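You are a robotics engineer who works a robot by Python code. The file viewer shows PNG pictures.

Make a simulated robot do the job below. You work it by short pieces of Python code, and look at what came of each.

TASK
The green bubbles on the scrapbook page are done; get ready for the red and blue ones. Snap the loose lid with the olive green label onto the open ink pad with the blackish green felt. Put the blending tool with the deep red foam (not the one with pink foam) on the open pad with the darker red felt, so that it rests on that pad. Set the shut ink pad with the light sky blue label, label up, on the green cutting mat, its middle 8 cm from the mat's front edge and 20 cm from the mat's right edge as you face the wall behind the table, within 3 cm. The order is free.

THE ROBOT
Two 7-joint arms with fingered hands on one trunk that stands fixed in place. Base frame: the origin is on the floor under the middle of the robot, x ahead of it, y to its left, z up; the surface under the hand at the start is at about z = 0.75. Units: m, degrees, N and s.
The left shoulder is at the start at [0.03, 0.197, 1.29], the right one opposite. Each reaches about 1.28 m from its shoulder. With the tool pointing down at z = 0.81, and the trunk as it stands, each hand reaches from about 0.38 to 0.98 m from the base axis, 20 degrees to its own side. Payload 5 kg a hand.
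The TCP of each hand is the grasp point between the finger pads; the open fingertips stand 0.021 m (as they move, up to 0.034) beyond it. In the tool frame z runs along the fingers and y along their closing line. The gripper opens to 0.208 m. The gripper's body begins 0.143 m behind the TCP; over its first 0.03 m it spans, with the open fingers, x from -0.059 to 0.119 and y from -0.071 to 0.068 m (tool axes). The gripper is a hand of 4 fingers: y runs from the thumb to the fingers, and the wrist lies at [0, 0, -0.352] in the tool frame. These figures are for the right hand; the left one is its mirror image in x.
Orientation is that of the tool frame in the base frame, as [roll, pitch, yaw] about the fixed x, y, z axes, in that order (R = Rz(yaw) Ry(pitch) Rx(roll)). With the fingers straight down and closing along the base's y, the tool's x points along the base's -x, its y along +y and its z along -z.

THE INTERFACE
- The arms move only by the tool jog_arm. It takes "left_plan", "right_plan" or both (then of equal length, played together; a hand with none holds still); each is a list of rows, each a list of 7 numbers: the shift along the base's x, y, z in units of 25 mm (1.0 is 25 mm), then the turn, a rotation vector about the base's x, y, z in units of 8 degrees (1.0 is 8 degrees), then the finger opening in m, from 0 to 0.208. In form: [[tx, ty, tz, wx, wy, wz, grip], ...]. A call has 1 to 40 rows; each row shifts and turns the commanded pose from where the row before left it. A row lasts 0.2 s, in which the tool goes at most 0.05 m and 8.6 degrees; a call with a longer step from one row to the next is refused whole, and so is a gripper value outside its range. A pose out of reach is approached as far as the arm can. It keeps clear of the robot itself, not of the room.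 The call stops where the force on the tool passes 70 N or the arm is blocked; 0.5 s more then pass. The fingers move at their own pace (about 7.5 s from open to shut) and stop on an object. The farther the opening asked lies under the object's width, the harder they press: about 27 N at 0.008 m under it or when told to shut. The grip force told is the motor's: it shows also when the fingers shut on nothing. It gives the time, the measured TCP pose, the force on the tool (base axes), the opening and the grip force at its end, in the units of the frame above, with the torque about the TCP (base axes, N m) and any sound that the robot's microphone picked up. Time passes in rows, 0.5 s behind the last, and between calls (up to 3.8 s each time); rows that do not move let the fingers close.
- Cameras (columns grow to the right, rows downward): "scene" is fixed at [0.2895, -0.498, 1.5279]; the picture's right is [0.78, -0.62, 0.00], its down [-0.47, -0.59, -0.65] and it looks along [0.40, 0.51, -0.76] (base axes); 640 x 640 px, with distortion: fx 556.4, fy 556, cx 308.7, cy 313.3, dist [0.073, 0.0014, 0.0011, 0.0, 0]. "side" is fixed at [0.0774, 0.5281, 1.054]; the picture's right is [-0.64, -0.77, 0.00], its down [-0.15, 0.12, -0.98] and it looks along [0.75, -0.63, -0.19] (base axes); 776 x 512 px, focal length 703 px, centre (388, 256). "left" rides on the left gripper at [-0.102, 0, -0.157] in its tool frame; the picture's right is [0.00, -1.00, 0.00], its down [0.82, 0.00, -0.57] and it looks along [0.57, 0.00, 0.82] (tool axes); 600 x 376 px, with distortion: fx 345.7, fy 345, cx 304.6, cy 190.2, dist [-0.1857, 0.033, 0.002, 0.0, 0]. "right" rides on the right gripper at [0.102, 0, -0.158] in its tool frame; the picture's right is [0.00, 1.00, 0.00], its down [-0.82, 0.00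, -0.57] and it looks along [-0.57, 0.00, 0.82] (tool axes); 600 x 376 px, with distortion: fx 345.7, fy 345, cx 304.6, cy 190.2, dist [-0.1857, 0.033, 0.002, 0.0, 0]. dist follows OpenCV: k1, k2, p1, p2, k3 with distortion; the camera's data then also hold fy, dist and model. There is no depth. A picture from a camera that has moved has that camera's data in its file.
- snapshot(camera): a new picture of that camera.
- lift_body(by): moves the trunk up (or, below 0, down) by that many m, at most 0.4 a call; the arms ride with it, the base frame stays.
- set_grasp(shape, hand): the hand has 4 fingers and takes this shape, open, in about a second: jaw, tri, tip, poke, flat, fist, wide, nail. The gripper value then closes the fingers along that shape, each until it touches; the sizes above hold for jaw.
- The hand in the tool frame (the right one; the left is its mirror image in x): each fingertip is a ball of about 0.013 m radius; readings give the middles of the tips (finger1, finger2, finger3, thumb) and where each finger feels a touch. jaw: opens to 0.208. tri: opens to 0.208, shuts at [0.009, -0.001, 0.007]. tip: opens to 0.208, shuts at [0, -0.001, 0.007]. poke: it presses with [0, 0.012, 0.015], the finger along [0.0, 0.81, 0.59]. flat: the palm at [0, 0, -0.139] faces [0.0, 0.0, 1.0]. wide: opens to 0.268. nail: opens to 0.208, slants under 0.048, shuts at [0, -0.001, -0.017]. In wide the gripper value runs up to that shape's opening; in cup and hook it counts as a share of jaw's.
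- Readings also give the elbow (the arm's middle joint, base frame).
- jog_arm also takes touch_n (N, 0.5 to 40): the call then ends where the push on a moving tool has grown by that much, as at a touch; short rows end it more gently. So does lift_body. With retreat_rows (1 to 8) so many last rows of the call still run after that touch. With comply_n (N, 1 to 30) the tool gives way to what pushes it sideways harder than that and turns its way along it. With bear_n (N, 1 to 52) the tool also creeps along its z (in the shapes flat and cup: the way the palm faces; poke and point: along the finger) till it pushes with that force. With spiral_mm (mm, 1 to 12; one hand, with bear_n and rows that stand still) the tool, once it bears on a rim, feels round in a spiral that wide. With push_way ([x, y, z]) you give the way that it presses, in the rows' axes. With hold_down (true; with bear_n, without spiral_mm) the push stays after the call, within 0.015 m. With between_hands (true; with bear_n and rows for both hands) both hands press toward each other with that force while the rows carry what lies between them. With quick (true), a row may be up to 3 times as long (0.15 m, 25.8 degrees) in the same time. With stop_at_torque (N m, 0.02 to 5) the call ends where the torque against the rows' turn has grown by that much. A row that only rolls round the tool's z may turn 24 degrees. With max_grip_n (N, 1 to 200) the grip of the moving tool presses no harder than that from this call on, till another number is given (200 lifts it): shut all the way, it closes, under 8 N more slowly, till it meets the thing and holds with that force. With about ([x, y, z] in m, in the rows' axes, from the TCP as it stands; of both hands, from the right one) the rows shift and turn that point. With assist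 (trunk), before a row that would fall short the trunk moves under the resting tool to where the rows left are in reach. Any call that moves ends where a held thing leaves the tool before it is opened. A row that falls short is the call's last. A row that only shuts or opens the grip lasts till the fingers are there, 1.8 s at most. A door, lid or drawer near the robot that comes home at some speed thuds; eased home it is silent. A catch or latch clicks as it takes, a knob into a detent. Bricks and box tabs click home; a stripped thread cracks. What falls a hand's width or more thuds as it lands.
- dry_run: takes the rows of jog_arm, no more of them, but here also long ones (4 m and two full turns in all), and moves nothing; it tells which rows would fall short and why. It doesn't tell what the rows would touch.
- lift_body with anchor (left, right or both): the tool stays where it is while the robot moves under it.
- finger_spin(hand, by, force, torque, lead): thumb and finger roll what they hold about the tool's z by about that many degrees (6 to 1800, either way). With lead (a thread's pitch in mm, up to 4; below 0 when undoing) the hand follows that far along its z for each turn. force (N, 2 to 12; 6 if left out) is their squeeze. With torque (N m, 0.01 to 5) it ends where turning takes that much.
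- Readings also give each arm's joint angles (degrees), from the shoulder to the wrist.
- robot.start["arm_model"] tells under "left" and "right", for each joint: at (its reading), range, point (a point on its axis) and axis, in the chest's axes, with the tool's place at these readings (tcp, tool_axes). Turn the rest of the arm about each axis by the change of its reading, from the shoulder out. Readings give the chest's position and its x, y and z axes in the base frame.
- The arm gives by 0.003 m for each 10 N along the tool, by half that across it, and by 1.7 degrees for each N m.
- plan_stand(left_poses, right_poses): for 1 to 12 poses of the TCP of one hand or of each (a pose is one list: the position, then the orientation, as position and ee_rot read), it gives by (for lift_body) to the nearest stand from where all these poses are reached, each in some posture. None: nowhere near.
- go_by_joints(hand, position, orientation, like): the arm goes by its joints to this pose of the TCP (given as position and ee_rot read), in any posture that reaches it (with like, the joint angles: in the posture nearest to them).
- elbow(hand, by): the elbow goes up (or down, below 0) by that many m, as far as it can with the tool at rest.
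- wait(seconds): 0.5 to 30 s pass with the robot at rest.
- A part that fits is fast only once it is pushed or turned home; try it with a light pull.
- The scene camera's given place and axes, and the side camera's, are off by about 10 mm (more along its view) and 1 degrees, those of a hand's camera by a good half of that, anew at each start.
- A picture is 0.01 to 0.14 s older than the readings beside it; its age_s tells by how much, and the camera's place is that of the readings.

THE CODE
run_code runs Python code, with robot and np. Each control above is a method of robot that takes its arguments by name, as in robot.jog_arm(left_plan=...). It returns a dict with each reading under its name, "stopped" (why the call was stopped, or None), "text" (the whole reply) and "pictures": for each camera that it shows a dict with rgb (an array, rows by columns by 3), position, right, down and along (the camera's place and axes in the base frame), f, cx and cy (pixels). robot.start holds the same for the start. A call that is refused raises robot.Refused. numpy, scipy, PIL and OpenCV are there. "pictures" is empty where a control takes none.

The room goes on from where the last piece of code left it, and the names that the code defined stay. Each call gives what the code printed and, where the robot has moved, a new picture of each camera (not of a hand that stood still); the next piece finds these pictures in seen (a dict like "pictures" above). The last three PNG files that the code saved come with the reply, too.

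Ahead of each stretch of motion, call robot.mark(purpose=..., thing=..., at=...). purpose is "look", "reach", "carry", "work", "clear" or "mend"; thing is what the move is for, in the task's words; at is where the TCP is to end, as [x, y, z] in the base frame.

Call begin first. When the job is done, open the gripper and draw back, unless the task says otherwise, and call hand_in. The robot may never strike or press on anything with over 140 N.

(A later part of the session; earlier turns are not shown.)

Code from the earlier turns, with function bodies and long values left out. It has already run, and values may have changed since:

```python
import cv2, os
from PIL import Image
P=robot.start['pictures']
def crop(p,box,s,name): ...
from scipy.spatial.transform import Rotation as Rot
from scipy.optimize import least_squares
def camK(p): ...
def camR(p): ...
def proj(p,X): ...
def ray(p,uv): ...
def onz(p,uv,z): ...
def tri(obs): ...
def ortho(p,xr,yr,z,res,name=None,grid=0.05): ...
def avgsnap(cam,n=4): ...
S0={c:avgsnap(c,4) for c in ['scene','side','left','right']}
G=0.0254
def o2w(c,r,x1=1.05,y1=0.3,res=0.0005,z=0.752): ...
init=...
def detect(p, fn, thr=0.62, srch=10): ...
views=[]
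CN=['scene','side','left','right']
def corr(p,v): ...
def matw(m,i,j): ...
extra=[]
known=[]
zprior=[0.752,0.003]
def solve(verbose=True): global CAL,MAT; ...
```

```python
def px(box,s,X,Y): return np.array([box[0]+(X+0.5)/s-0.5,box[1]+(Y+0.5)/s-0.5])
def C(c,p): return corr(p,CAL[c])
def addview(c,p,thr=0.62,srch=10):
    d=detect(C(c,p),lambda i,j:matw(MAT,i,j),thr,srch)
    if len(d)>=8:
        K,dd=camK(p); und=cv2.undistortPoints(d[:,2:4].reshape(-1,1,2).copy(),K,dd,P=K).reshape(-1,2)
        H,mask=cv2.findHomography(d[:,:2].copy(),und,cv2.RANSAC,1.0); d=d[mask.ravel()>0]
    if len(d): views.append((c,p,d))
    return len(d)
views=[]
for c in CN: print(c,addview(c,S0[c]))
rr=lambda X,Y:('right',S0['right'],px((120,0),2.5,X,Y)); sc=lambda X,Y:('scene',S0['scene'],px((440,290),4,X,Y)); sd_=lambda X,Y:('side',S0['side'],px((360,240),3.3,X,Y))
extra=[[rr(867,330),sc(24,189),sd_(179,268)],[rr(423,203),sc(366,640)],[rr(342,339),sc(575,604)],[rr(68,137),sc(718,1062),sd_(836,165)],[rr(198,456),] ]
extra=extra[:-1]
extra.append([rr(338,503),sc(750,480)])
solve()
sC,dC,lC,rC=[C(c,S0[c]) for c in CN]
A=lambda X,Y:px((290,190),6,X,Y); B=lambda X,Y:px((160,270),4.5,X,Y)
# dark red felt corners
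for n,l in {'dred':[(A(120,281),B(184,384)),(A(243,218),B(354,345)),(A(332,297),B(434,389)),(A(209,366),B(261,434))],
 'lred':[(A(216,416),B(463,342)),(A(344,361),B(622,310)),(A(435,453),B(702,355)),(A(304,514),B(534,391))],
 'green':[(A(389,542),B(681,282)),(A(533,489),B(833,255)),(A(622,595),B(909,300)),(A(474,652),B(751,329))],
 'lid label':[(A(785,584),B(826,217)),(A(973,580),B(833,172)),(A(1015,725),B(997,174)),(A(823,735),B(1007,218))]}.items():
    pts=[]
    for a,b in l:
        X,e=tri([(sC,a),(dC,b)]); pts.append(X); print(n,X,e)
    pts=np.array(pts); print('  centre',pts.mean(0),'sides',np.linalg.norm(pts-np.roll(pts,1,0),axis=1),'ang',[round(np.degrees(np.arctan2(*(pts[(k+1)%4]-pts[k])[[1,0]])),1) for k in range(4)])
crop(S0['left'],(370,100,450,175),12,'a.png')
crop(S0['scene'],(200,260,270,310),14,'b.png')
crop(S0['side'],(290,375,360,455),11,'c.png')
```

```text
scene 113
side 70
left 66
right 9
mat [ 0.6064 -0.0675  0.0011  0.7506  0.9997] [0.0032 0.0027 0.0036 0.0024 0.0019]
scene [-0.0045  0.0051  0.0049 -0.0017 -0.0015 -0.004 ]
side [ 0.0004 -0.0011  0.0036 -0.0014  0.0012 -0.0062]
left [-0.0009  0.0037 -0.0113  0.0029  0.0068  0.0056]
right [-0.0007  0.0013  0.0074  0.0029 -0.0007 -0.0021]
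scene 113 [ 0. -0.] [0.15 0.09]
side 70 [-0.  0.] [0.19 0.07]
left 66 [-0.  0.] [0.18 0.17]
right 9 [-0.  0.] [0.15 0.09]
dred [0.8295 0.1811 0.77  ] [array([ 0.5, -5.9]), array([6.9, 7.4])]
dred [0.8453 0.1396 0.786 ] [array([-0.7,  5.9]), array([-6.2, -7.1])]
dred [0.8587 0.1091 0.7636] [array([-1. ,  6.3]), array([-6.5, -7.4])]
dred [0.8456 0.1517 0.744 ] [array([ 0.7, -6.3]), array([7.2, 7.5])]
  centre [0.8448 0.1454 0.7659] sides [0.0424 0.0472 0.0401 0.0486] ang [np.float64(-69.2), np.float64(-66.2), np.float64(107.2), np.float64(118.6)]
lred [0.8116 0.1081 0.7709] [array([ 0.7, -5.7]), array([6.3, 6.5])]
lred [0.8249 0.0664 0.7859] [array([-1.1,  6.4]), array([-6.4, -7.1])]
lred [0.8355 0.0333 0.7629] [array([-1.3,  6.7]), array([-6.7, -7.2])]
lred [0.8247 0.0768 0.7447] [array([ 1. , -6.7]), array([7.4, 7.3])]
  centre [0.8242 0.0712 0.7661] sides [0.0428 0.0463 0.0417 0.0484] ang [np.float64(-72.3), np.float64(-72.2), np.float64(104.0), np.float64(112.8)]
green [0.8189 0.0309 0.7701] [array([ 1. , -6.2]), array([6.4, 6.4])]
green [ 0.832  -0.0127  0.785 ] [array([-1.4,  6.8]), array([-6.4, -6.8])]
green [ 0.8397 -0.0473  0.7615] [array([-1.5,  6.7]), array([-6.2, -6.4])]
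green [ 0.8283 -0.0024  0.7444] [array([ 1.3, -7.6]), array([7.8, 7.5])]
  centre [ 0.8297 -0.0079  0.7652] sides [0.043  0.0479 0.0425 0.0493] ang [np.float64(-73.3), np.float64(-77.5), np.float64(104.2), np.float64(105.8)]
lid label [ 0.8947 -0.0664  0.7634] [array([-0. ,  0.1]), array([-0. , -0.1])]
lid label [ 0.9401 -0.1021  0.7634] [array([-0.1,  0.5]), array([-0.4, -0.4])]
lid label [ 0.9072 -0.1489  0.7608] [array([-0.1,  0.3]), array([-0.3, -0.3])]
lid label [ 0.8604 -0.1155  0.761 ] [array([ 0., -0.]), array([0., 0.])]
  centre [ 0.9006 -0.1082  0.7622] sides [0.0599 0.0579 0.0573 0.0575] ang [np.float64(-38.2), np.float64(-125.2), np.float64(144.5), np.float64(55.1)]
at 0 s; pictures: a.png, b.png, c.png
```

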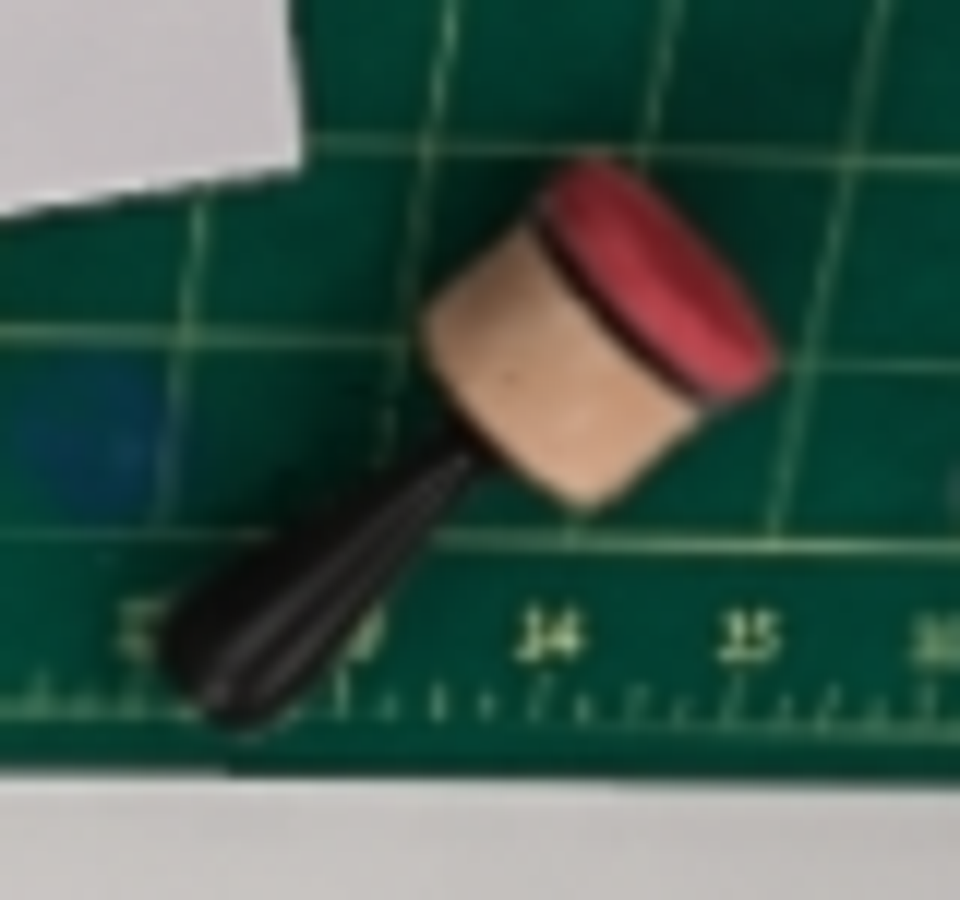

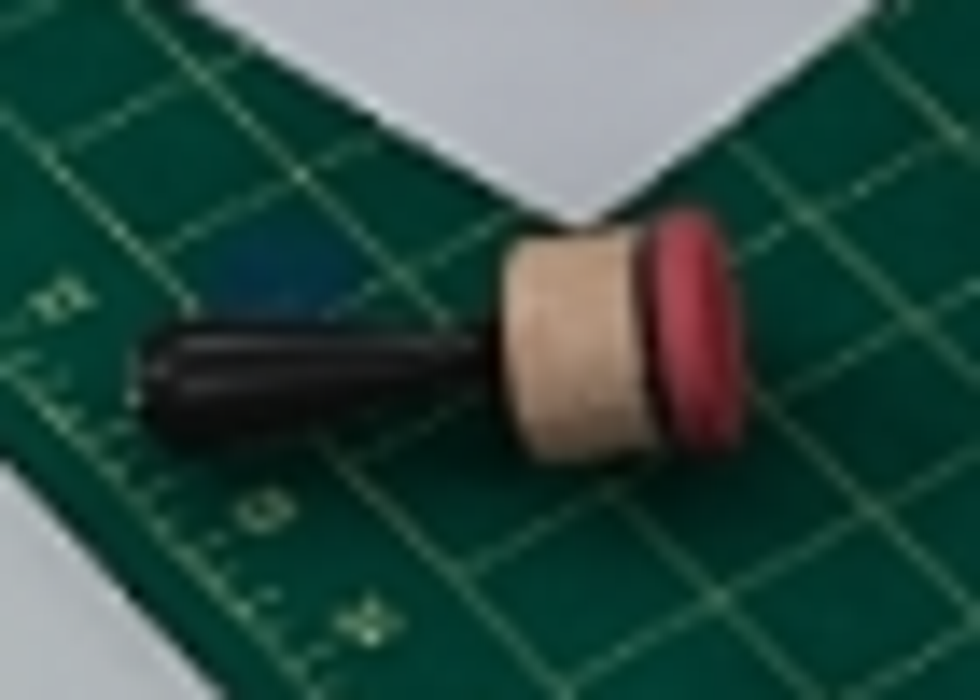

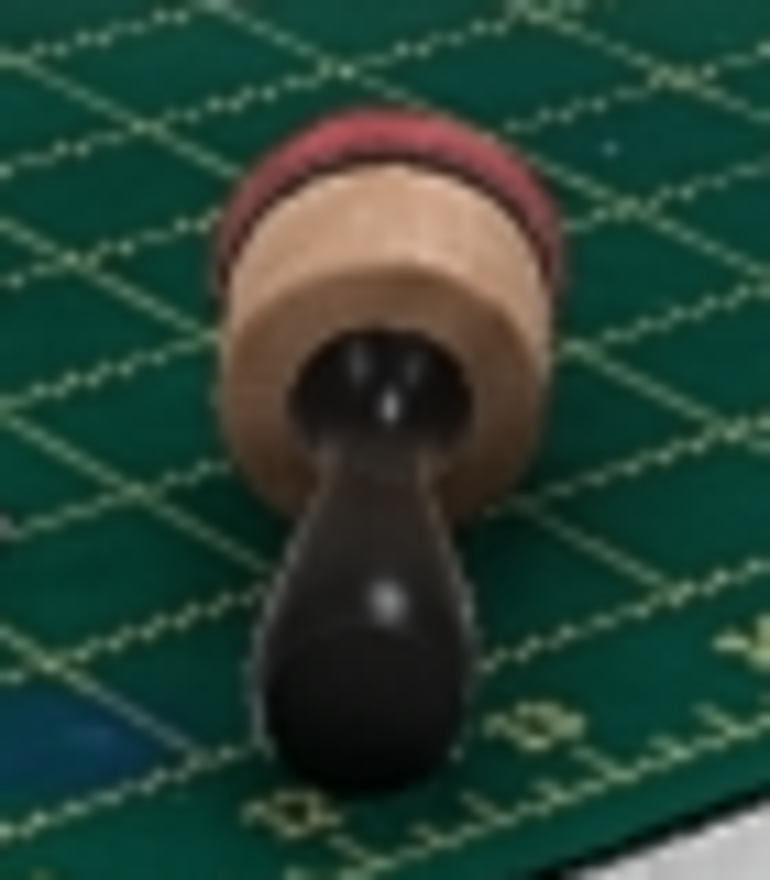

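```python
Cc=lambda X,Y:px((340,360),4,X,Y); D=lambda X,Y:px((360,240),3.3,X,Y)
QU={'dred':([A(120,281),A(243,218),A(332,297),A(209,366)],[B(261,434),B(184,384),B(354,345),B(434,389)]),
 'lred':([A(216,416),A(344,361),A(435,453),A(304,514)],[B(534,391),B(463,342),B(622,310),B(702,355)]),
 'green':([A(389,542),A(533,489),A(622,595),A(474,652)],[B(751,329),B(681,282),B(833,255),B(909,300)]),
 'lid':([A(785,584),A(973,580),A(1015,725),A(823,735)],[B(826,217),B(833,172),B(997,174),B(1007,218)]),
 'blue':([Cc(310,591),Cc(425,485),Cc(557,613),Cc(440,728)],[D(795,253),D(867,227),D(980,252),D(908,283)])}
QU['blue']=(QU['blue'][0],[D(908,283),D(795,253),D(867,227),D(980,252)])
def quads():
  sC,dC=C('scene',S0['scene']),C('side',S0['side'])
  for n,(a,b) in QU.items():
    r=[tri([(sC,u),(dC,v)]) for u,v in zip(a,b)]; pts=np.array([x[0] for x in r])
    print(n,'centre',pts.mean(0),'z',pts[:,2],'sides',np.linalg.norm(pts-np.roll(pts,1,0),axis=1),'ang',np.array([np.degrees(np.arctan2(*(pts[(k+1)%4]-pts[k])[[1,0]])) for k in range(4)]).round(1),'err',np.abs([x[1] for x in r]).max())
quads()
tl=lambda X,Y:(lC,px((370,100),12,X,Y)); ts=lambda X,Y:(sC,px((200,260),14,X,Y)); td=lambda X,Y:(dC,px((290,375),11,X,Y))
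print('foam face',tri([tl(690,262),ts(712,328)]))
print('wood front',tri([tl(612,317),ts(648,340)]))
print('wood back',tri([tl(508,415),ts(528,352),td(383,402)]))
print('bulb',tri([tl(228,665),ts(195,382),td(365,685)]))
print('end',tri([tl(190,703),ts(143,386)]))
print('wood dia',np.linalg.norm(np.diff(onz(lC,[tl(425,320)[1],tl(590,510)[1]],0.767),axis=0)), 'foam',np.linalg.norm(np.diff(onz(lC,[tl(580,158)[1],tl(775,372)[1]],0.768),axis=0)),'bulb',np.linalg.norm(np.diff(onz(lC,[tl(180,615)[1],tl(275,712)[1]],0.761),axis=0)))
print('bottle top',tri([(sC,A(935,322)),(dC,B(619,53))]))
print('shelf front-left bottom',tri([(sC,px((440,290),4,119,207)),(dC,D(194,241))]))
print('shelf top front-left',tri([(sC,(535,158)),(dC,(420,74))]),'back-left',tri([(sC,(589,127)),(dC,(373,77))]))
for c,n in [('scene','a.png')]:
    ortho(C(c,S0[c]),(0.55,1.05),(-0.25,0.3),MAT[3],0.0005,n)
crop(S0['side'],(440,0,660,200),5,'b.png')
```

```text
dred centre [0.8457 0.1457 0.7658] z [0.7653 0.7655 0.7665 0.7661] sides [0.0509 0.0524 0.0507 0.0517] ang [ -2.5 -94.  177.8  86.7] err 0.8
lred centre [0.825  0.0714 0.766 ] z [0.7659 0.766  0.766  0.7661] sides [0.0518 0.05   0.0509 0.051 ] ang [ -7.4 -96.1 173.6  82.8] err 0.2
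green centre [ 0.8307 -0.0077  0.7651] z [0.7652 0.7648 0.7651 0.7654] sides [0.0518 0.0531 0.0518 0.0534] ang [ -11.5 -101.2  168.5   78.4] err 0.4
lid centre [ 0.9006 -0.1082  0.7622] z [0.7634 0.7634 0.7608 0.761 ] sides [0.0599 0.0579 0.0573 0.0575] ang [ -38.2 -125.2  144.5   55.1] err 0.5
blue centre [ 0.6177 -0.3811  0.7658] z [0.7638 0.7655 0.767  0.7667] sides [0.0576 0.057  0.0576 0.0575] ang [   0.2  -89.8 -179.8   89.6] err 0.8
foam face (array([0.6508, 0.1352, 0.7695]), [array([-0.4,  0.5]), array([0.5, 0. ])])
wood front (array([0.6434, 0.1416, 0.767 ]), [array([ 0.1, -0.1]), array([-0.1, -0. ])])
wood back (array([0.6302, 0.1511, 0.7656]), [array([ 0.2, -0.2]), array([-0.2, -0. ]), array([0., 0.])])
bulb (array([0.594 , 0.1785, 0.7603]), [array([ 0. , -0.5]), array([-0.4,  0.3]), array([-0.1, -0.7])])
end (array([0.5886, 0.1822, 0.7609]), [array([ 0.2, -0.3]), array([-0.3, -0.1])])
wood dia 0.03339954487817022 foam 0.03763667374209383 bulb 0.01878533799681423
bottle top (array([ 0.9779, -0.0413,  0.8078]), [array([ 0. , -0.1]), array([0.1, 0.1])])
shelf front-left bottom (array([ 0.8777, -0.2022,  0.7493]), [array([ 0.1, -0.3]), array([0.2, 0.2])])
shelf top front-left (array([ 0.8762, -0.2022,  1.1174]), [array([-0. ,  0.3]), array([-0.1, -0.2])]) back-left (array([ 0.9865, -0.2019,  1.1172]), [array([ 0.1, -0.6]), array([0.3, 0.4])])
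at 0 s; pictures: a.png, b.png
```

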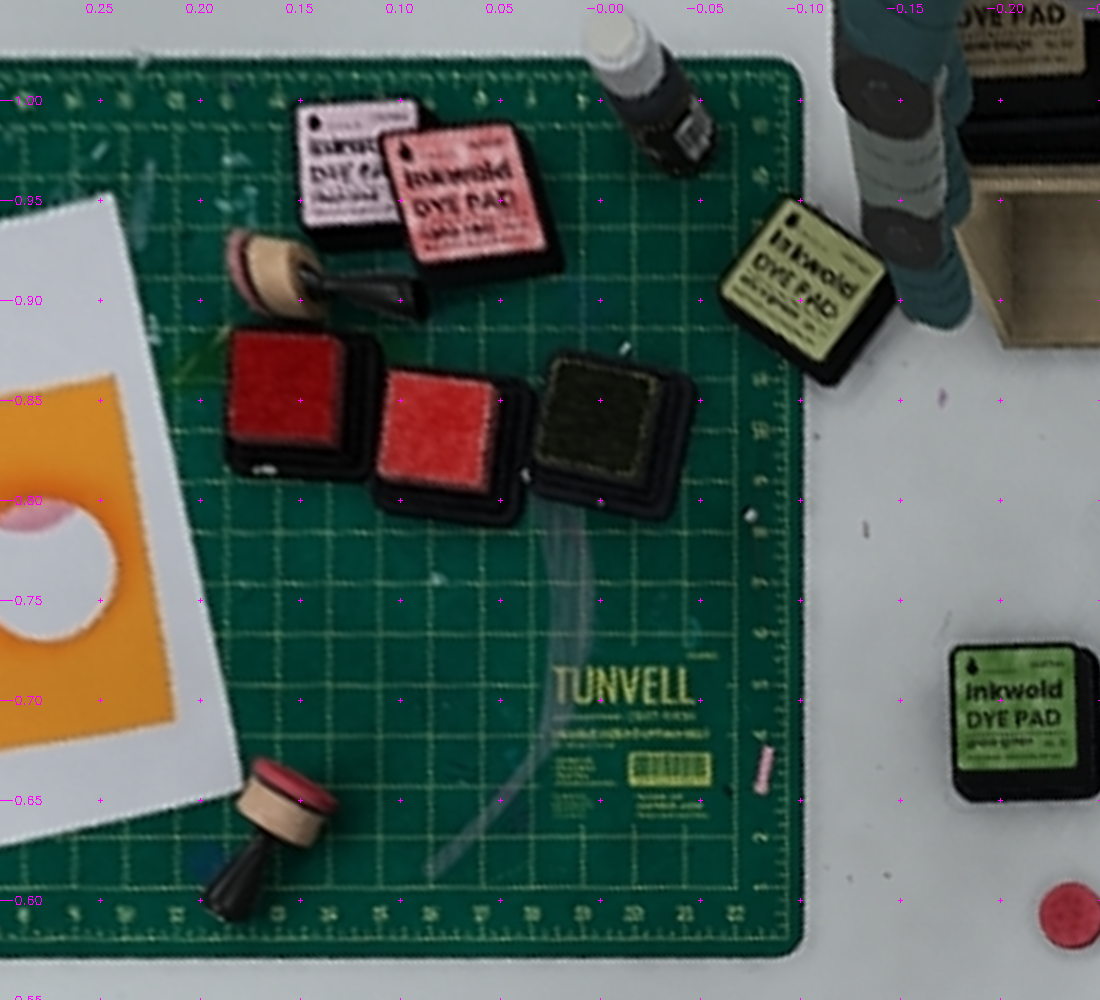

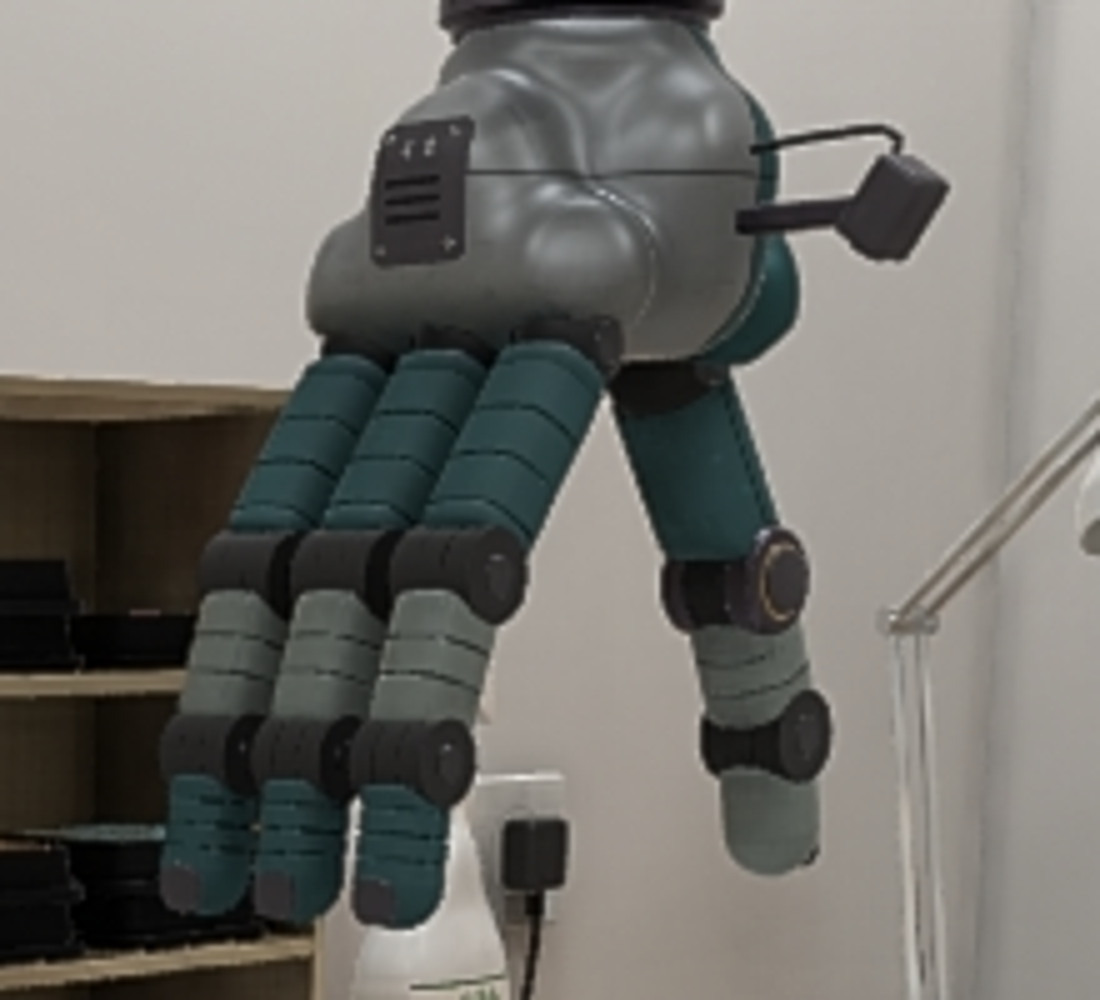

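```python
ST=dict(robot.start)
def upd(r,show=None):
    ST.update({k:v for k,v in r.items() if k!='pictures'})
    if show:
        print('t',r.get('time'),'stopped',r.get('stopped'))
        for k,v in r.items():
            if k.startswith(show) or not (k.startswith('left') or k.startswith('right') or k in('text','pictures','time','stopped','chest axes')): print(' ',k,v)
    return r
def pose(h,s=None):
    s=s or ST
    return np.array(s[h+'_position'],float),Rot.from_euler('xyz',s[h+'_ee_rot'],degrees=True)
DOWN=Rot.from_matrix(np.diag([-1.,1,-1]))
def ori(yaw,tilt=0,roll=0): # tilt>0: fingers point toward the yaw direction
    return Rot.from_euler('z',yaw,degrees=True)*Rot.from_euler('x',roll,degrees=True)*Rot.from_euler('y',-tilt,degrees=True)*DOWN
def rows_of(poses,grips):
    out=[]
    for (p0,R0),(p1,R1),g in zip(poses[:-1],poses[1:],grips):
        out.append([*((p1-p0)/0.025),*((R1*R0.inv()).as_rotvec(degrees=True)/8),float(g)])
    return [[float(x) for x in r] for r in out]
def ease(n,k=0.6):
    t=np.linspace(0,1,n+1); return (1-k)*t+k*(0.5-0.5*np.cos(np.pi*t))
def bez(pts,s):
    pts=[np.array(p,float) for p in pts]
    while len(pts)>1: pts=[a*(1-s)+b*s for a,b in zip(pts[:-1],pts[1:])]
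    return pts[0]
def slerp(R0,R1,s): return Rot.from_rotvec((R1*R0.inv()).as_rotvec()*s)*R0
def path(pts,R0,R1,n,rend=1.0,rbeg=0.0):
    return [(bez(pts,s),slerp(R0,R1,np.clip((s-rbeg)/(rend-rbeg),0,1))) for s in ease(n)]
robot.mark(purpose='reach',thing='blending tool with the deep red foam',at=[0.632,0.150,0.773])
r=upd(robot.set_grasp(shape='tip',hand='left'),'left')
```

```text
t 0.9 stopped None
  left_position [0.7299, 0.296, 1.0258]
  left_ee_rot [179.9, -0.1, 180.0]
  left_contact_force [0.4, -0.4, 0.3]
  left_wrist_torque [0.01, -0.02, -0.01]
  left_gripper_width 0.208
  left_finger_force 0.1
  left_shape tip
  left_fingertips [[-0.0371, 0.1622, -0.0191], [-0.0008, 0.117, 0.0085], [0.0371, 0.1624, -0.0189], [-0.0004, -0.1202, 0.0057]]
  left_joint angles [1.8, 36.9, -4.8, 90.9, -21.9, 52.2, 97.9]
  left_elbow [0.3514, 0.3333, 1.6187]
  trunk travel left (down, up) [-0.142, 0.348]
  chest position [0.0067, -0.0002, 1.2906]
at 1 s; pictures: scene, side
```

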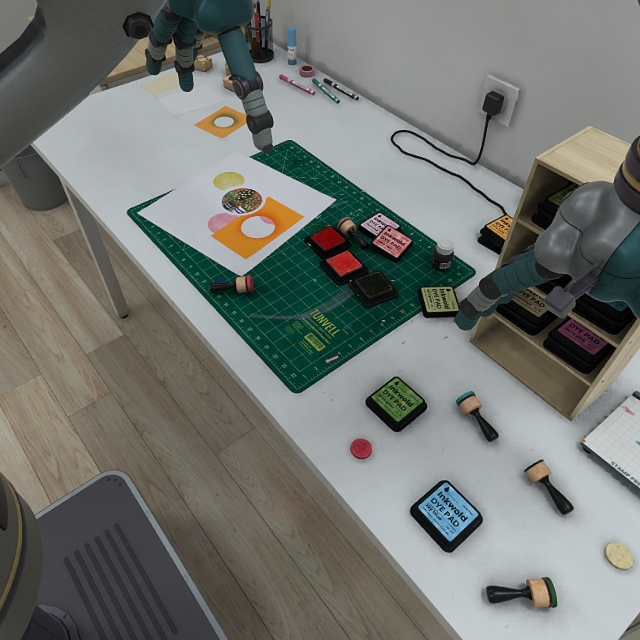

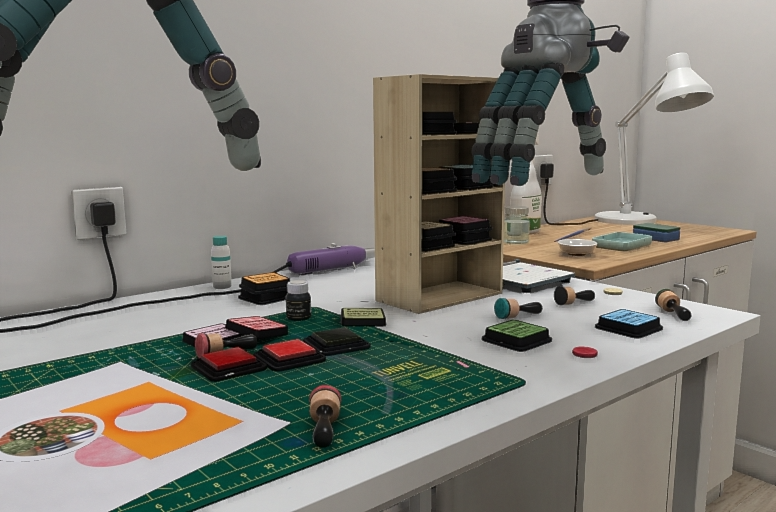

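```python
HEAD=np.array([0.6368,0.1464,0.7668]); TY=-36.8; TP=7.5
av=np.array([np.cos(np.radians(TY))*np.cos(np.radians(TP)),np.sin(np.radians(TY))*np.cos(np.radians(TP)),np.sin(np.radians(TP))])
Rg=ori(TY,40); print(Rg.as_matrix())
zt=Rg.apply([0,0,1]); pg=HEAD-0.013*zt
ppre=pg-0.04*zt+[0,0,0.015]
p0,R0=pose('left')
for psi in (-210,-200,150,135):
    ps=path([p0,ppre],R0,Rg,4)+[(pg,Rg),(pg+[0,0,0.08],Rg)]
    Rp=ori(psi,-57.5); pp=np.array([0.8457,0.1457,0.785])-0.013*Rp.apply([0,0,1])
    for s in np.linspace(0,1,13)[1:]:
        ps.append((bez([pg+[0,0,0.08],pp+[0,0,0.07]],s),ori(TY+(psi-TY)*s,40-97.5*s)))
    ps.append((pp,Rp))
    r=robot.dry_run(left_plan=rows_of(ps,[0.05]*len(ps)))
    print(psi,r['text'],(Rp*Rg.inv()).as_rotvec(degrees=True))
```

```text
[[-0.6134  0.599   0.5147]
 [ 0.4589  0.8007 -0.385 ]
 [-0.6428  0.     -0.766 ]]
-210 every row is in reach
left fingertips at the last pose, as now bent (base frame): [[0.723, 0.029, 0.772], [0.783, 0.048, 0.788], [0.757, 0.009, 0.834], [0.899, 0.254, 0.79]] [ 110.252   -72.6978 -115.6117]
-200 every row is in reach
left fingertips at the last pose, as now bent (base frame): [[0.745, 0.009, 0.772], [0.8, 0.038, 0.788], [0.782, -0.005, 0.834], [0.88, 0.261, 0.79]] [ 112.2548  -60.696  -110.7133]
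150 every row is in reach
left fingertips at the last pose, as now bent (base frame): [[0.723, 0.029, 0.772], [0.783, 0.048, 0.788], [0.757, 0.009, 0.834], [0.899, 0.254, 0.79]] [ 110.252   -72.6978 -115.6117]
135 every row is in reach
left fingertips at the last pose, as now bent (base frame): [[0.696, 0.065, 0.772], [0.758, 0.067, 0.788], [0.724, 0.037, 0.834], [0.925, 0.236, 0.79]] [-99.33    86.0423 114.9523]
at 1 s; pictures: scene, side
```

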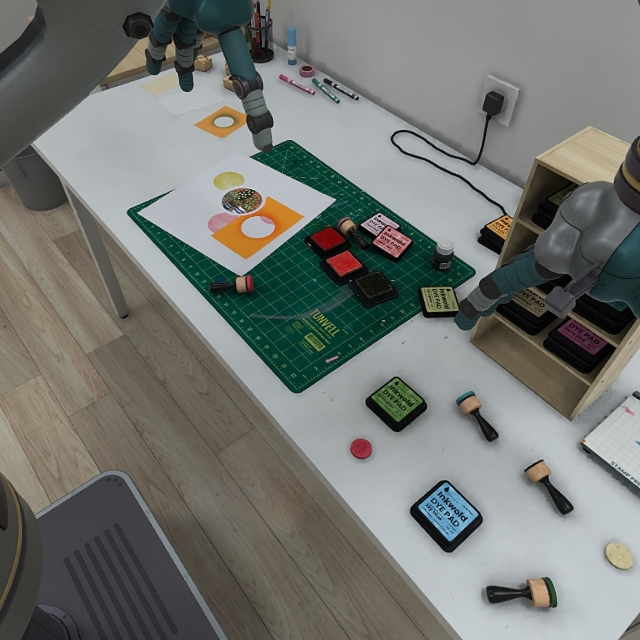

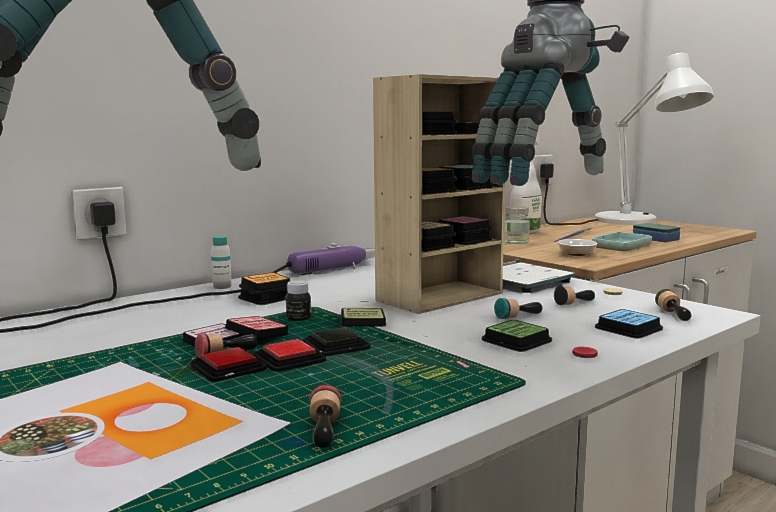

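```python
CMD={h:pose(h) for h in('left','right')}
def go(h,poses,grips,show=True,**kw):
    if np.isscalar(grips): grips=[grips]*(len(poses)-1)
    r=robot.jog_arm(**{h+'_plan':rows_of(poses,grips)},**kw); upd(r,h if show else None)
    CMD[h]=poses[-1] if not r['stopped'] else pose(h)
    return r
ppre=pg-0.02*zt+[0,0,0.03]
p0,R0=CMD['left']
ps=path([p0,ppre+[-0.01,0.01,0.1],ppre],R0,Rg,24,rend=0.9)
r=go('left',ps,0.056); print(ppre,Rg.as_euler('xyz',degrees=True))
```

```text
t 6.8 stopped None
  left_position [0.6174, 0.1595, 0.8247]
  left_ee_rot [-179.7, 40.0, 143.4]
  left_contact_force [-0.4, 0.8, -0.4]
  left_wrist_torque [0.01, -0.02, 0.0]
  left_gripper_width 0.0564
  left_finger_force 0.1
  left_shape tip
  left_fingertips [[-0.0366, 0.1615, -0.0157], [0.0005, 0.0399, 0.0087], [0.0369, 0.16, -0.0158], [-0.0002, -0.044, 0.0063]]
  left_joint angles [6.1, 49.0, -16.7, 131.5, -43.6, -38.6, 77.2]
  left_elbow [0.4131, 0.345, 1.5373]
  left joints allow a turn about the tool's z of [320.0, -260.0]
  trunk travel left (down, up) [-0.142, 0.348]
  chest position [0.006, -0.0003, 1.2907]
[0.6198 0.1591 0.8221] [180.   40.  143.2]
at 7 s; pictures: scene, left, side
```

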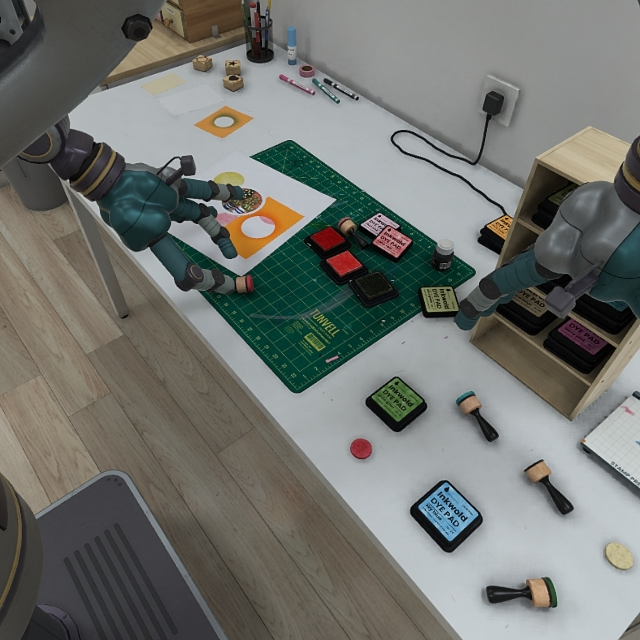

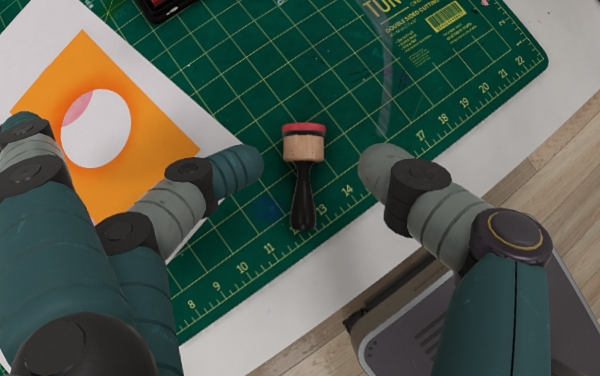

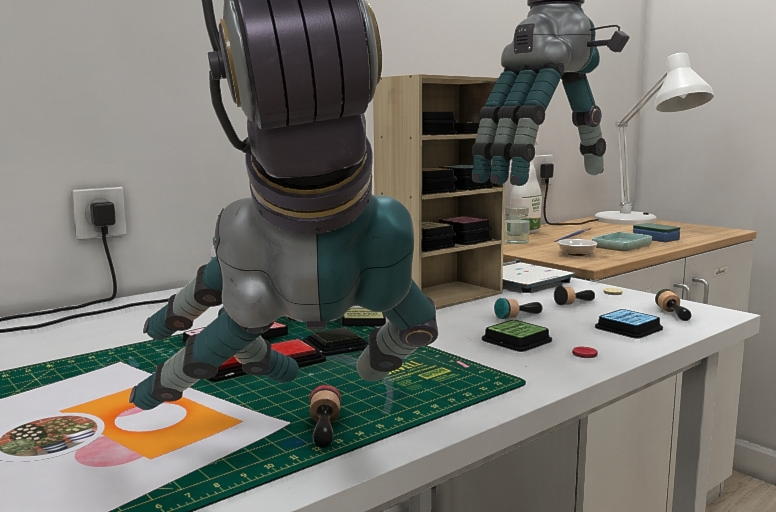

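```python
r=robot.snapshot(camera='left'); print(r.keys()); print(r['text'])
S1={c:avgsnap(c,2) for c in ['scene','side','left']}; ST1=dict(ST)
def campose(h,p):
    # tool pose implied by camera data, using the start as reference
    p0,R0=pose(h,robot.start); q=robot.start['pictures'][h]
    Rc=R0.inv()*Rot.from_matrix(camR(q).T); tc=R0.inv().apply(q['position']-p0)
    R=Rot.from_matrix(camR(p).T)*Rc.inv(); return p['position']-R.apply(tc),R
for q in (seen['left'],S1['left']):
    a,b=campose('left',q); print(a,b.as_euler('xyz',degrees=True))
print(addview('left',S1['left'])); solve()
def tipsw(h,s=None,pr=None):
    s=s or ST; p,R=pr or pose(h,s); return p+R.apply(np.array(s[h+'_fingertips']))
def overlay(p,box,s,name,balls=(),lines=(),pts=(),gain=1):
    im=Image.fromarray(p['rgb']).crop(box); im=np.array(im.resize((int(im.width*s),int(im.height*s)),Image.BICUBIC))
    if gain!=1: im=(255*(im/255.)**(1/gain)).astype(np.uint8)
    f=lambda X:((proj(p,X)-box[:2]+0.5)*s-0.5)
    for b in balls:
        v=b-p['position']; v/=np.linalg.norm(v); e1=np.cross(v,[0.1,0.2,1]); e1/=np.linalg.norm(e1); e2=np.cross(v,e1); t=np.linspace(0,2*np.pi,40)[:,None]
        cv2.polylines(im,[(f(b+0.013*(np.cos(t)*e1+np.sin(t)*e2))*16).astype(np.int32)],True,(255,255,0),1,cv2.LINE_AA,4)
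    for l in lines: cv2.polylines(im,[(f(l)*16).astype(np.int32)],False,(255,0,255),1,cv2.LINE_AA,4)
    for x in pts: cv2.drawMarker(im,tuple(int(round(v)) for v in f(x)[0]),(0,255,255),cv2.MARKER_CROSS,10)
    Image.fromarray(im).save(name)
T=tipsw('left',pr=campose('left',S1['left']))
overlay(C('left',S1['left']),(200,100,430,250),5,'a.png',T[[1,3]],pts=[HEAD])
overlay(C('side',S1['side']),(110,290,430,460),3.6,'b.png',T,pts=[HEAD])
overlay(C('scene',S1['scene']),(170,170,290,310),7,'c.png',T,pts=[HEAD])
```

```text
dict_keys(['stopped', 'text', 'taken', 'pictures'])
taken
[0.6164 0.1573 0.825 ] [-179.7357   40.1388  143.4832]
[0.6164 0.1573 0.825 ] [-179.7357   40.1388  143.4832]
50
mat [ 0.6072 -0.0692  0.0025  0.7516  1.0001] [0.0009 0.0019 0.0028 0.0017 0.0014]
scene [-0.0024  0.0053  0.0035 -0.0019 -0.0008 -0.0029]
side [ 0.0023 -0.0023  0.0045 -0.0014  0.0025 -0.0059]
left [-0.0001  0.0046 -0.0121  0.0014  0.0053  0.0058]
right [-0.0019  0.0024  0.0069  0.0039 -0.0006 -0.001 ]
scene 113 [ 0. -0.] [0.15 0.09]
side 70 [-0.  0.] [0.19 0.07]
left 66 [0. 0.] [0.18 0.19]
right 9 [0. 0.] [0.16 0.09]
left 50 [-0.  0.] [0.09 0.12]
at 7 s; pictures: a.png, b.png, c.png
```

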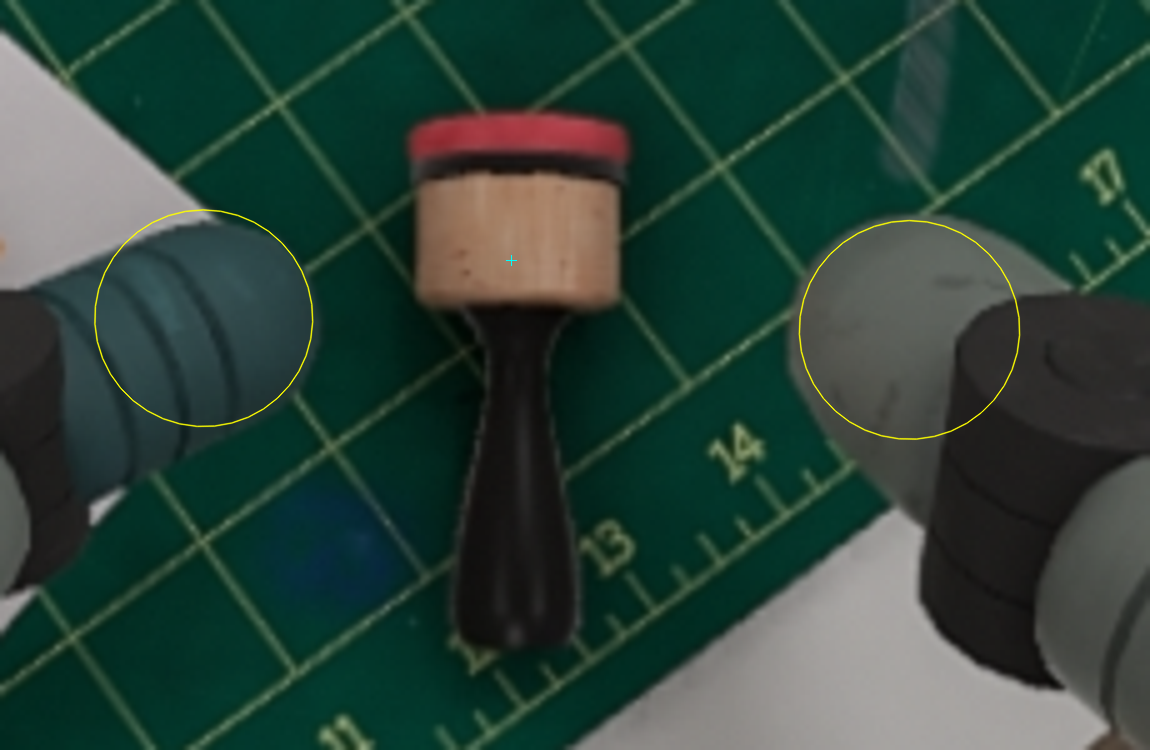

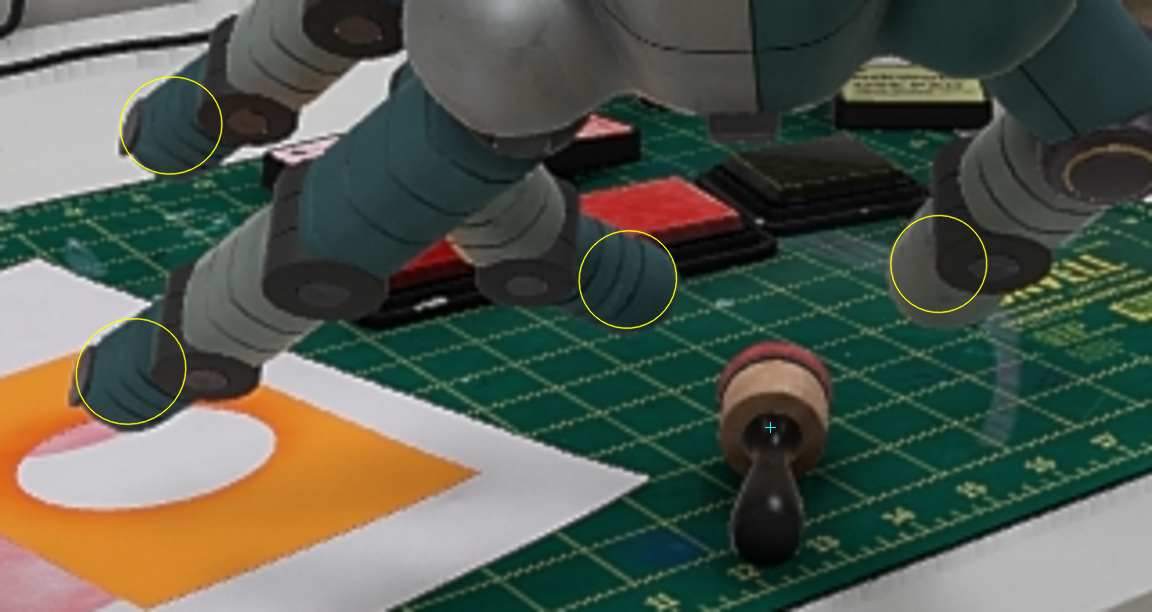

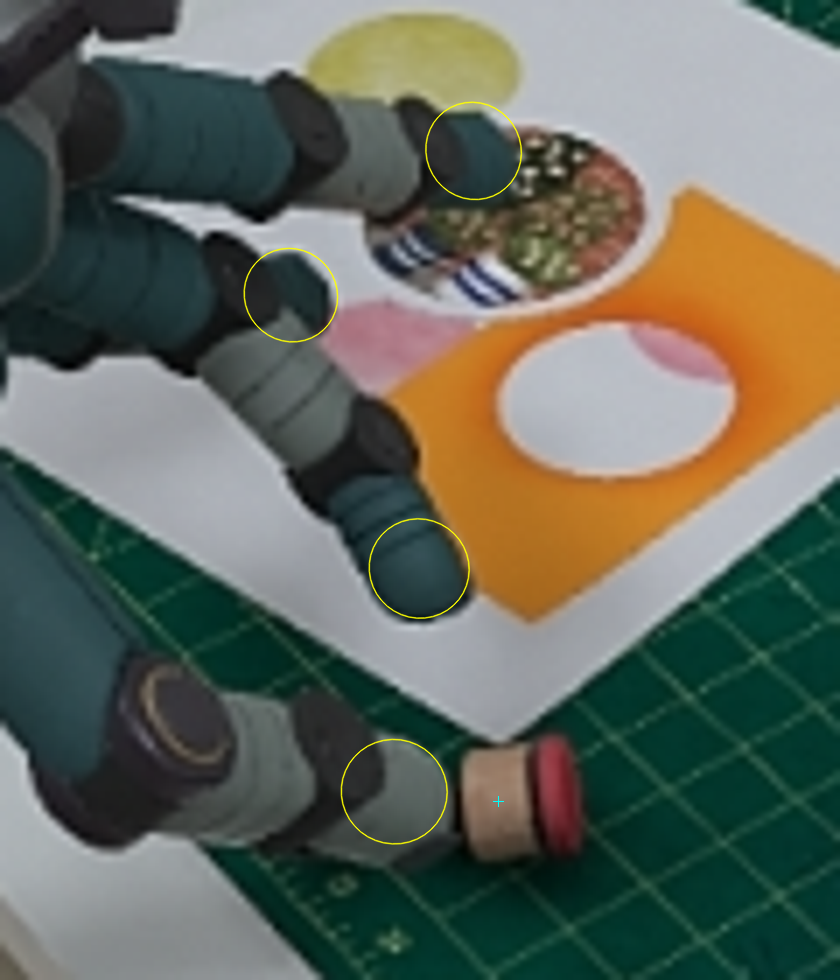

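```python
r=upd(robot.wait(seconds=0.5),'left')
q=robot.snapshot(camera='left')['pictures']['left']
a,b=campose('left',q); print(a,b.as_euler('xyz',degrees=True))
p,R=pose('left'); print(R.inv().apply(q['position']-p), R.inv().apply(camR(q)))
p,R=pose('left',robot.start); q=P['left']; print(R.inv().apply(q['position']-p), R.inv().apply(camR(q)))
sC,dC,lC,rC=[C(c,S0[c]) for c in CN]; l1=C('left',S1['left']); t1=lambda X,Y:(l1,px((200,100),5,X,Y))
wf=tri([tl(612,317),ts(648,340),t1(519,186)]); wb=tri([tl(508,415),ts(528,352),td(383,402),t1(519,306)]); bu=tri([tl(228,665),ts(195,382),td(365,685),t1(516,605)]); ff=tri([tl(690,262),ts(712,328),t1(519,126)])
print(wf,wb,bu,ff,sep='\n')
print(onz(l1,[t1(519,126)[1],t1(519,186)[1],t1(519,306)[1],t1(415,240)[1],t1(622,240)[1]],0.768))
```

```text
t 7.3 stopped None
  left_position [0.6177, 0.1598, 0.825]
  left_ee_rot [-179.6, 40.1, 143.4]
  left_contact_force [-0.3, 0.1, 0.9]
  left_mean force [0.15, 0.08, 0.02]
  left_wrist_torque [0.0, 0.04, -0.07]
  left_gripper_width 0.0564
  left_finger_force 0.0
  left_shape tip
  left_fingertips [[-0.0366, 0.1615, -0.0157], [0.0005, 0.0399, 0.0087], [0.0369, 0.16, -0.0158], [-0.0002, -0.044, 0.0063]]
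  left_joint angles [6.2, 48.9, -16.7, 131.5, -43.6, -38.6, 77.2]
  left_elbow [0.4166, 0.3458, 1.5399]
  trunk travel left (down, up) [-0.142, 0.348]
  chest position [0.0061, -0.0004, 1.2906]
[0.6167 0.1577 0.8252] [-179.7257   40.1423  143.4933]
[-0.1015 -0.0018 -0.1559] [[-0.006  -1.      0.0015]
 [ 0.82   -0.0058 -0.5723]
 [ 0.5723 -0.0022  0.8201]]
[-0.1011  0.0009 -0.1559] [[-0.0048 -1.     -0.0017]
 [ 0.8196 -0.0029 -0.5729]
 [ 0.5729 -0.0041  0.8196]]
(array([0.6442, 0.1397, 0.7683]), [array([ 0.5, -0.2]), array([ 0.2, -0.2]), array([-0.1,  1.4])])
(array([0.6306, 0.1496, 0.7665]), [array([ 0.2, -0.2]), array([-0.2, -0. ]), array([0. , 0.1]), array([-0.1, -0.1])])
(array([0.5945, 0.1767, 0.7612]), [array([ 0.2, -0.6]), array([-0.3,  0.3]), array([-0. , -0.8]), array([-0.2,  0.7])])
(array([0.6516, 0.1338, 0.7705]), [array([-0.4,  0.3]), array([ 0.6, -0.1]), array([0.4, 0.5])])
[[0.6526 0.1334 0.768 ]
 [0.6451 0.1389 0.768 ]
 [0.6303 0.1497 0.768 ]
 [0.6476 0.1563 0.768 ]
 [0.6294 0.1314 0.768 ]]
at 7 s; pictures: scene, side
```

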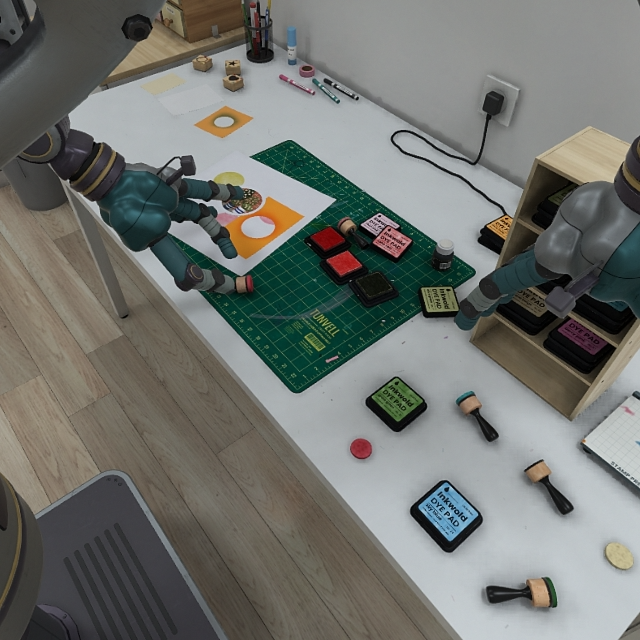

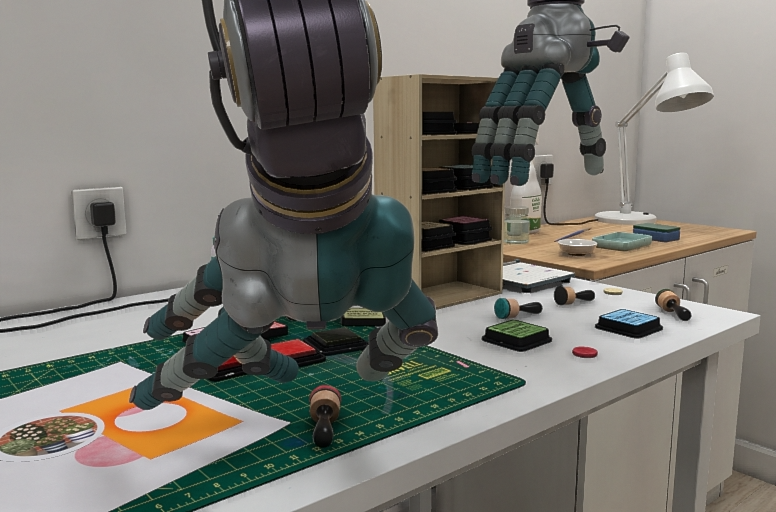

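```python
TY=-36.4
Rg=ori(TY,39,1.3); Gp=np.array([0.637,0.1449,0.7685])
pg=Gp-Rg.apply([0,-0.0015,0.0075]); pg[2]=0.7748; print(pg)
pc=np.array([0.6162,0.1585,0.8245]); Rc=pose('left')[1]
ps=path([pc,pg+[0,0,0.015],pg],Rc,Rg,9,rend=0.6)
r=go('left',ps,0.05,touch_n=3)
```

```text
[0.634  0.1488 0.7748]
t 10.2 stopped stopped in row 9 (left hand): the force on the tool changed by as much as was asked; the commanded pose now lies on the row's line, as far along as the tool got
  left_position [0.6359, 0.1514, 0.7781]
  left_ee_rot [178.1, 39.0, 142.3]
  left_contact_force [0.3, -0.2, 0.2]
  left_wrist_torque [0.01, 0.02, -0.02]
  left_gripper_width 0.0499
  left_finger_force 0.0
  left_shape tip
  left_fingertips [[-0.0367, 0.1638, -0.0187], [0.0001, 0.0379, 0.0079], [0.037, 0.1648, -0.0185], [-0.0002, -0.0402, 0.0059]]
  left_joint angles [4.2, 55.6, -17.3, 127.2, -38.3, -40.3, 74.7]
  left_elbow [0.4451, 0.3175, 1.4986]
  left joints allow a turn about the tool's z of [320.0, -260.0]
  trunk travel left (down, up) [-0.142, 0.348]
  chest position [0.0063, -0.0005, 1.2907]
  stopped in row 9 (left hand) the force on the tool changed by as much as was asked; the commanded pose now lies on the row's line, as far along as the tool got
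at 10 s; pictures: scene, left, side
```

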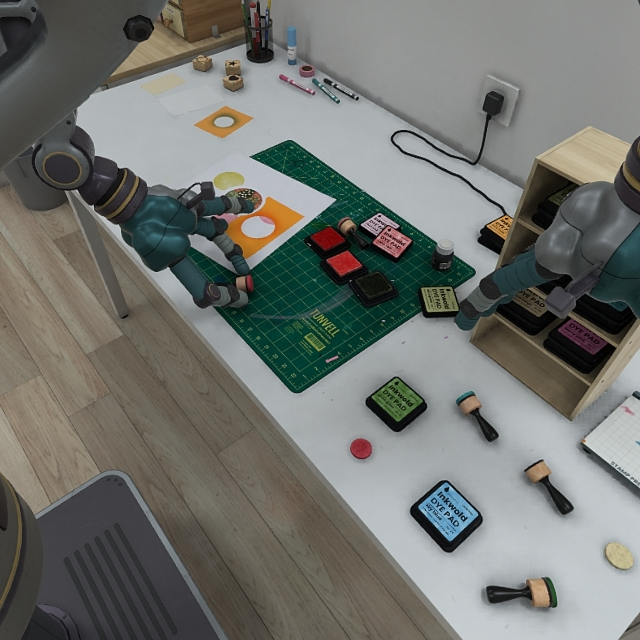

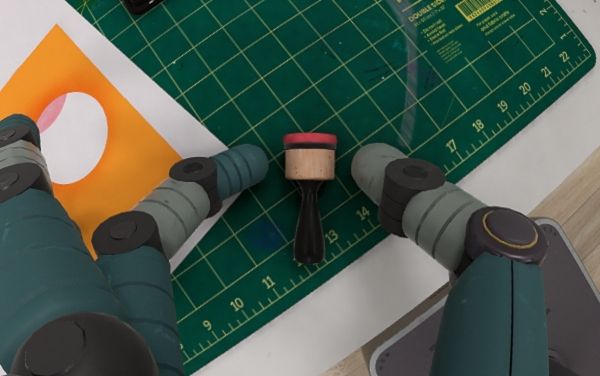

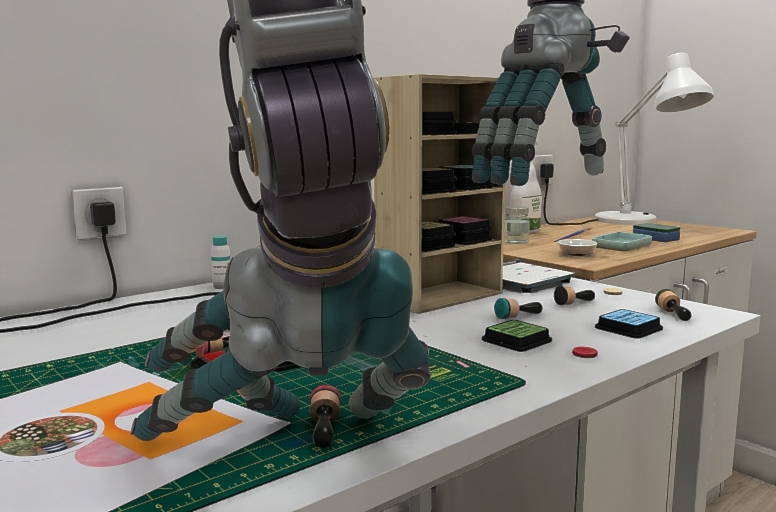

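```python
S2={c:avgsnap(c,2) for c in ['scene','side','left']}; ST2=dict(ST)
print(addview('left',S2['left']))
def pnp(c,p,d=None):
    if d is None: d=[v[2] for v in views if v[1] is p][0]
    q=C(c,p); s=least_squares(lambda x:np.r_[(proj(corr(q,x),matw(MAT,d[:,0],d[:,1]))-d[:,2:4]).ravel()/0.2,x/0.004],np.zeros(6),x_scale=0.01,loss='soft_l1')
    print('pnp',s.x,len(d),s.fun[:-6].std()*0.2); return corr(q,s.x)
l1=pnp('left',S1['left']); l2=pnp('left',S2['left'])
a,b=campose('left',S2['left']); print(a,b.as_euler('xyz',degrees=True))
T=tipsw('left'); print(T)
HEAD=np.array([0.6378,0.1443,0.7678])
overlay(l2,(200,110,430,280),5,'a.png',T[[1,3]],pts=[HEAD])
overlay(C('side',S2['side']),(110,330,450,470),3.6,'b.png',T,pts=[HEAD],gain=1.5)
overlay(C('scene',S2['scene']),(170,220,290,320),8,'c.png',T,pts=[HEAD],gain=1.5)
```

```text
40
pnp [-0.      0.0007  0.0002 -0.0024  0.0001 -0.0005] 50 0.09320044772156375
pnp [ 0.0016 -0.0001  0.0001 -0.0037 -0.0012 -0.0014] 40 0.09495105183690343
[0.6346 0.1508 0.7795] [178.0495  39.0107 142.38  ]
[[0.7462 0.2723 0.8199]
 [0.6625 0.1791 0.7729]
 [0.7016 0.308  0.7734]
 [0.6152 0.1169 0.7726]]
at 10 s; pictures: a.png, b.png, c.png
```

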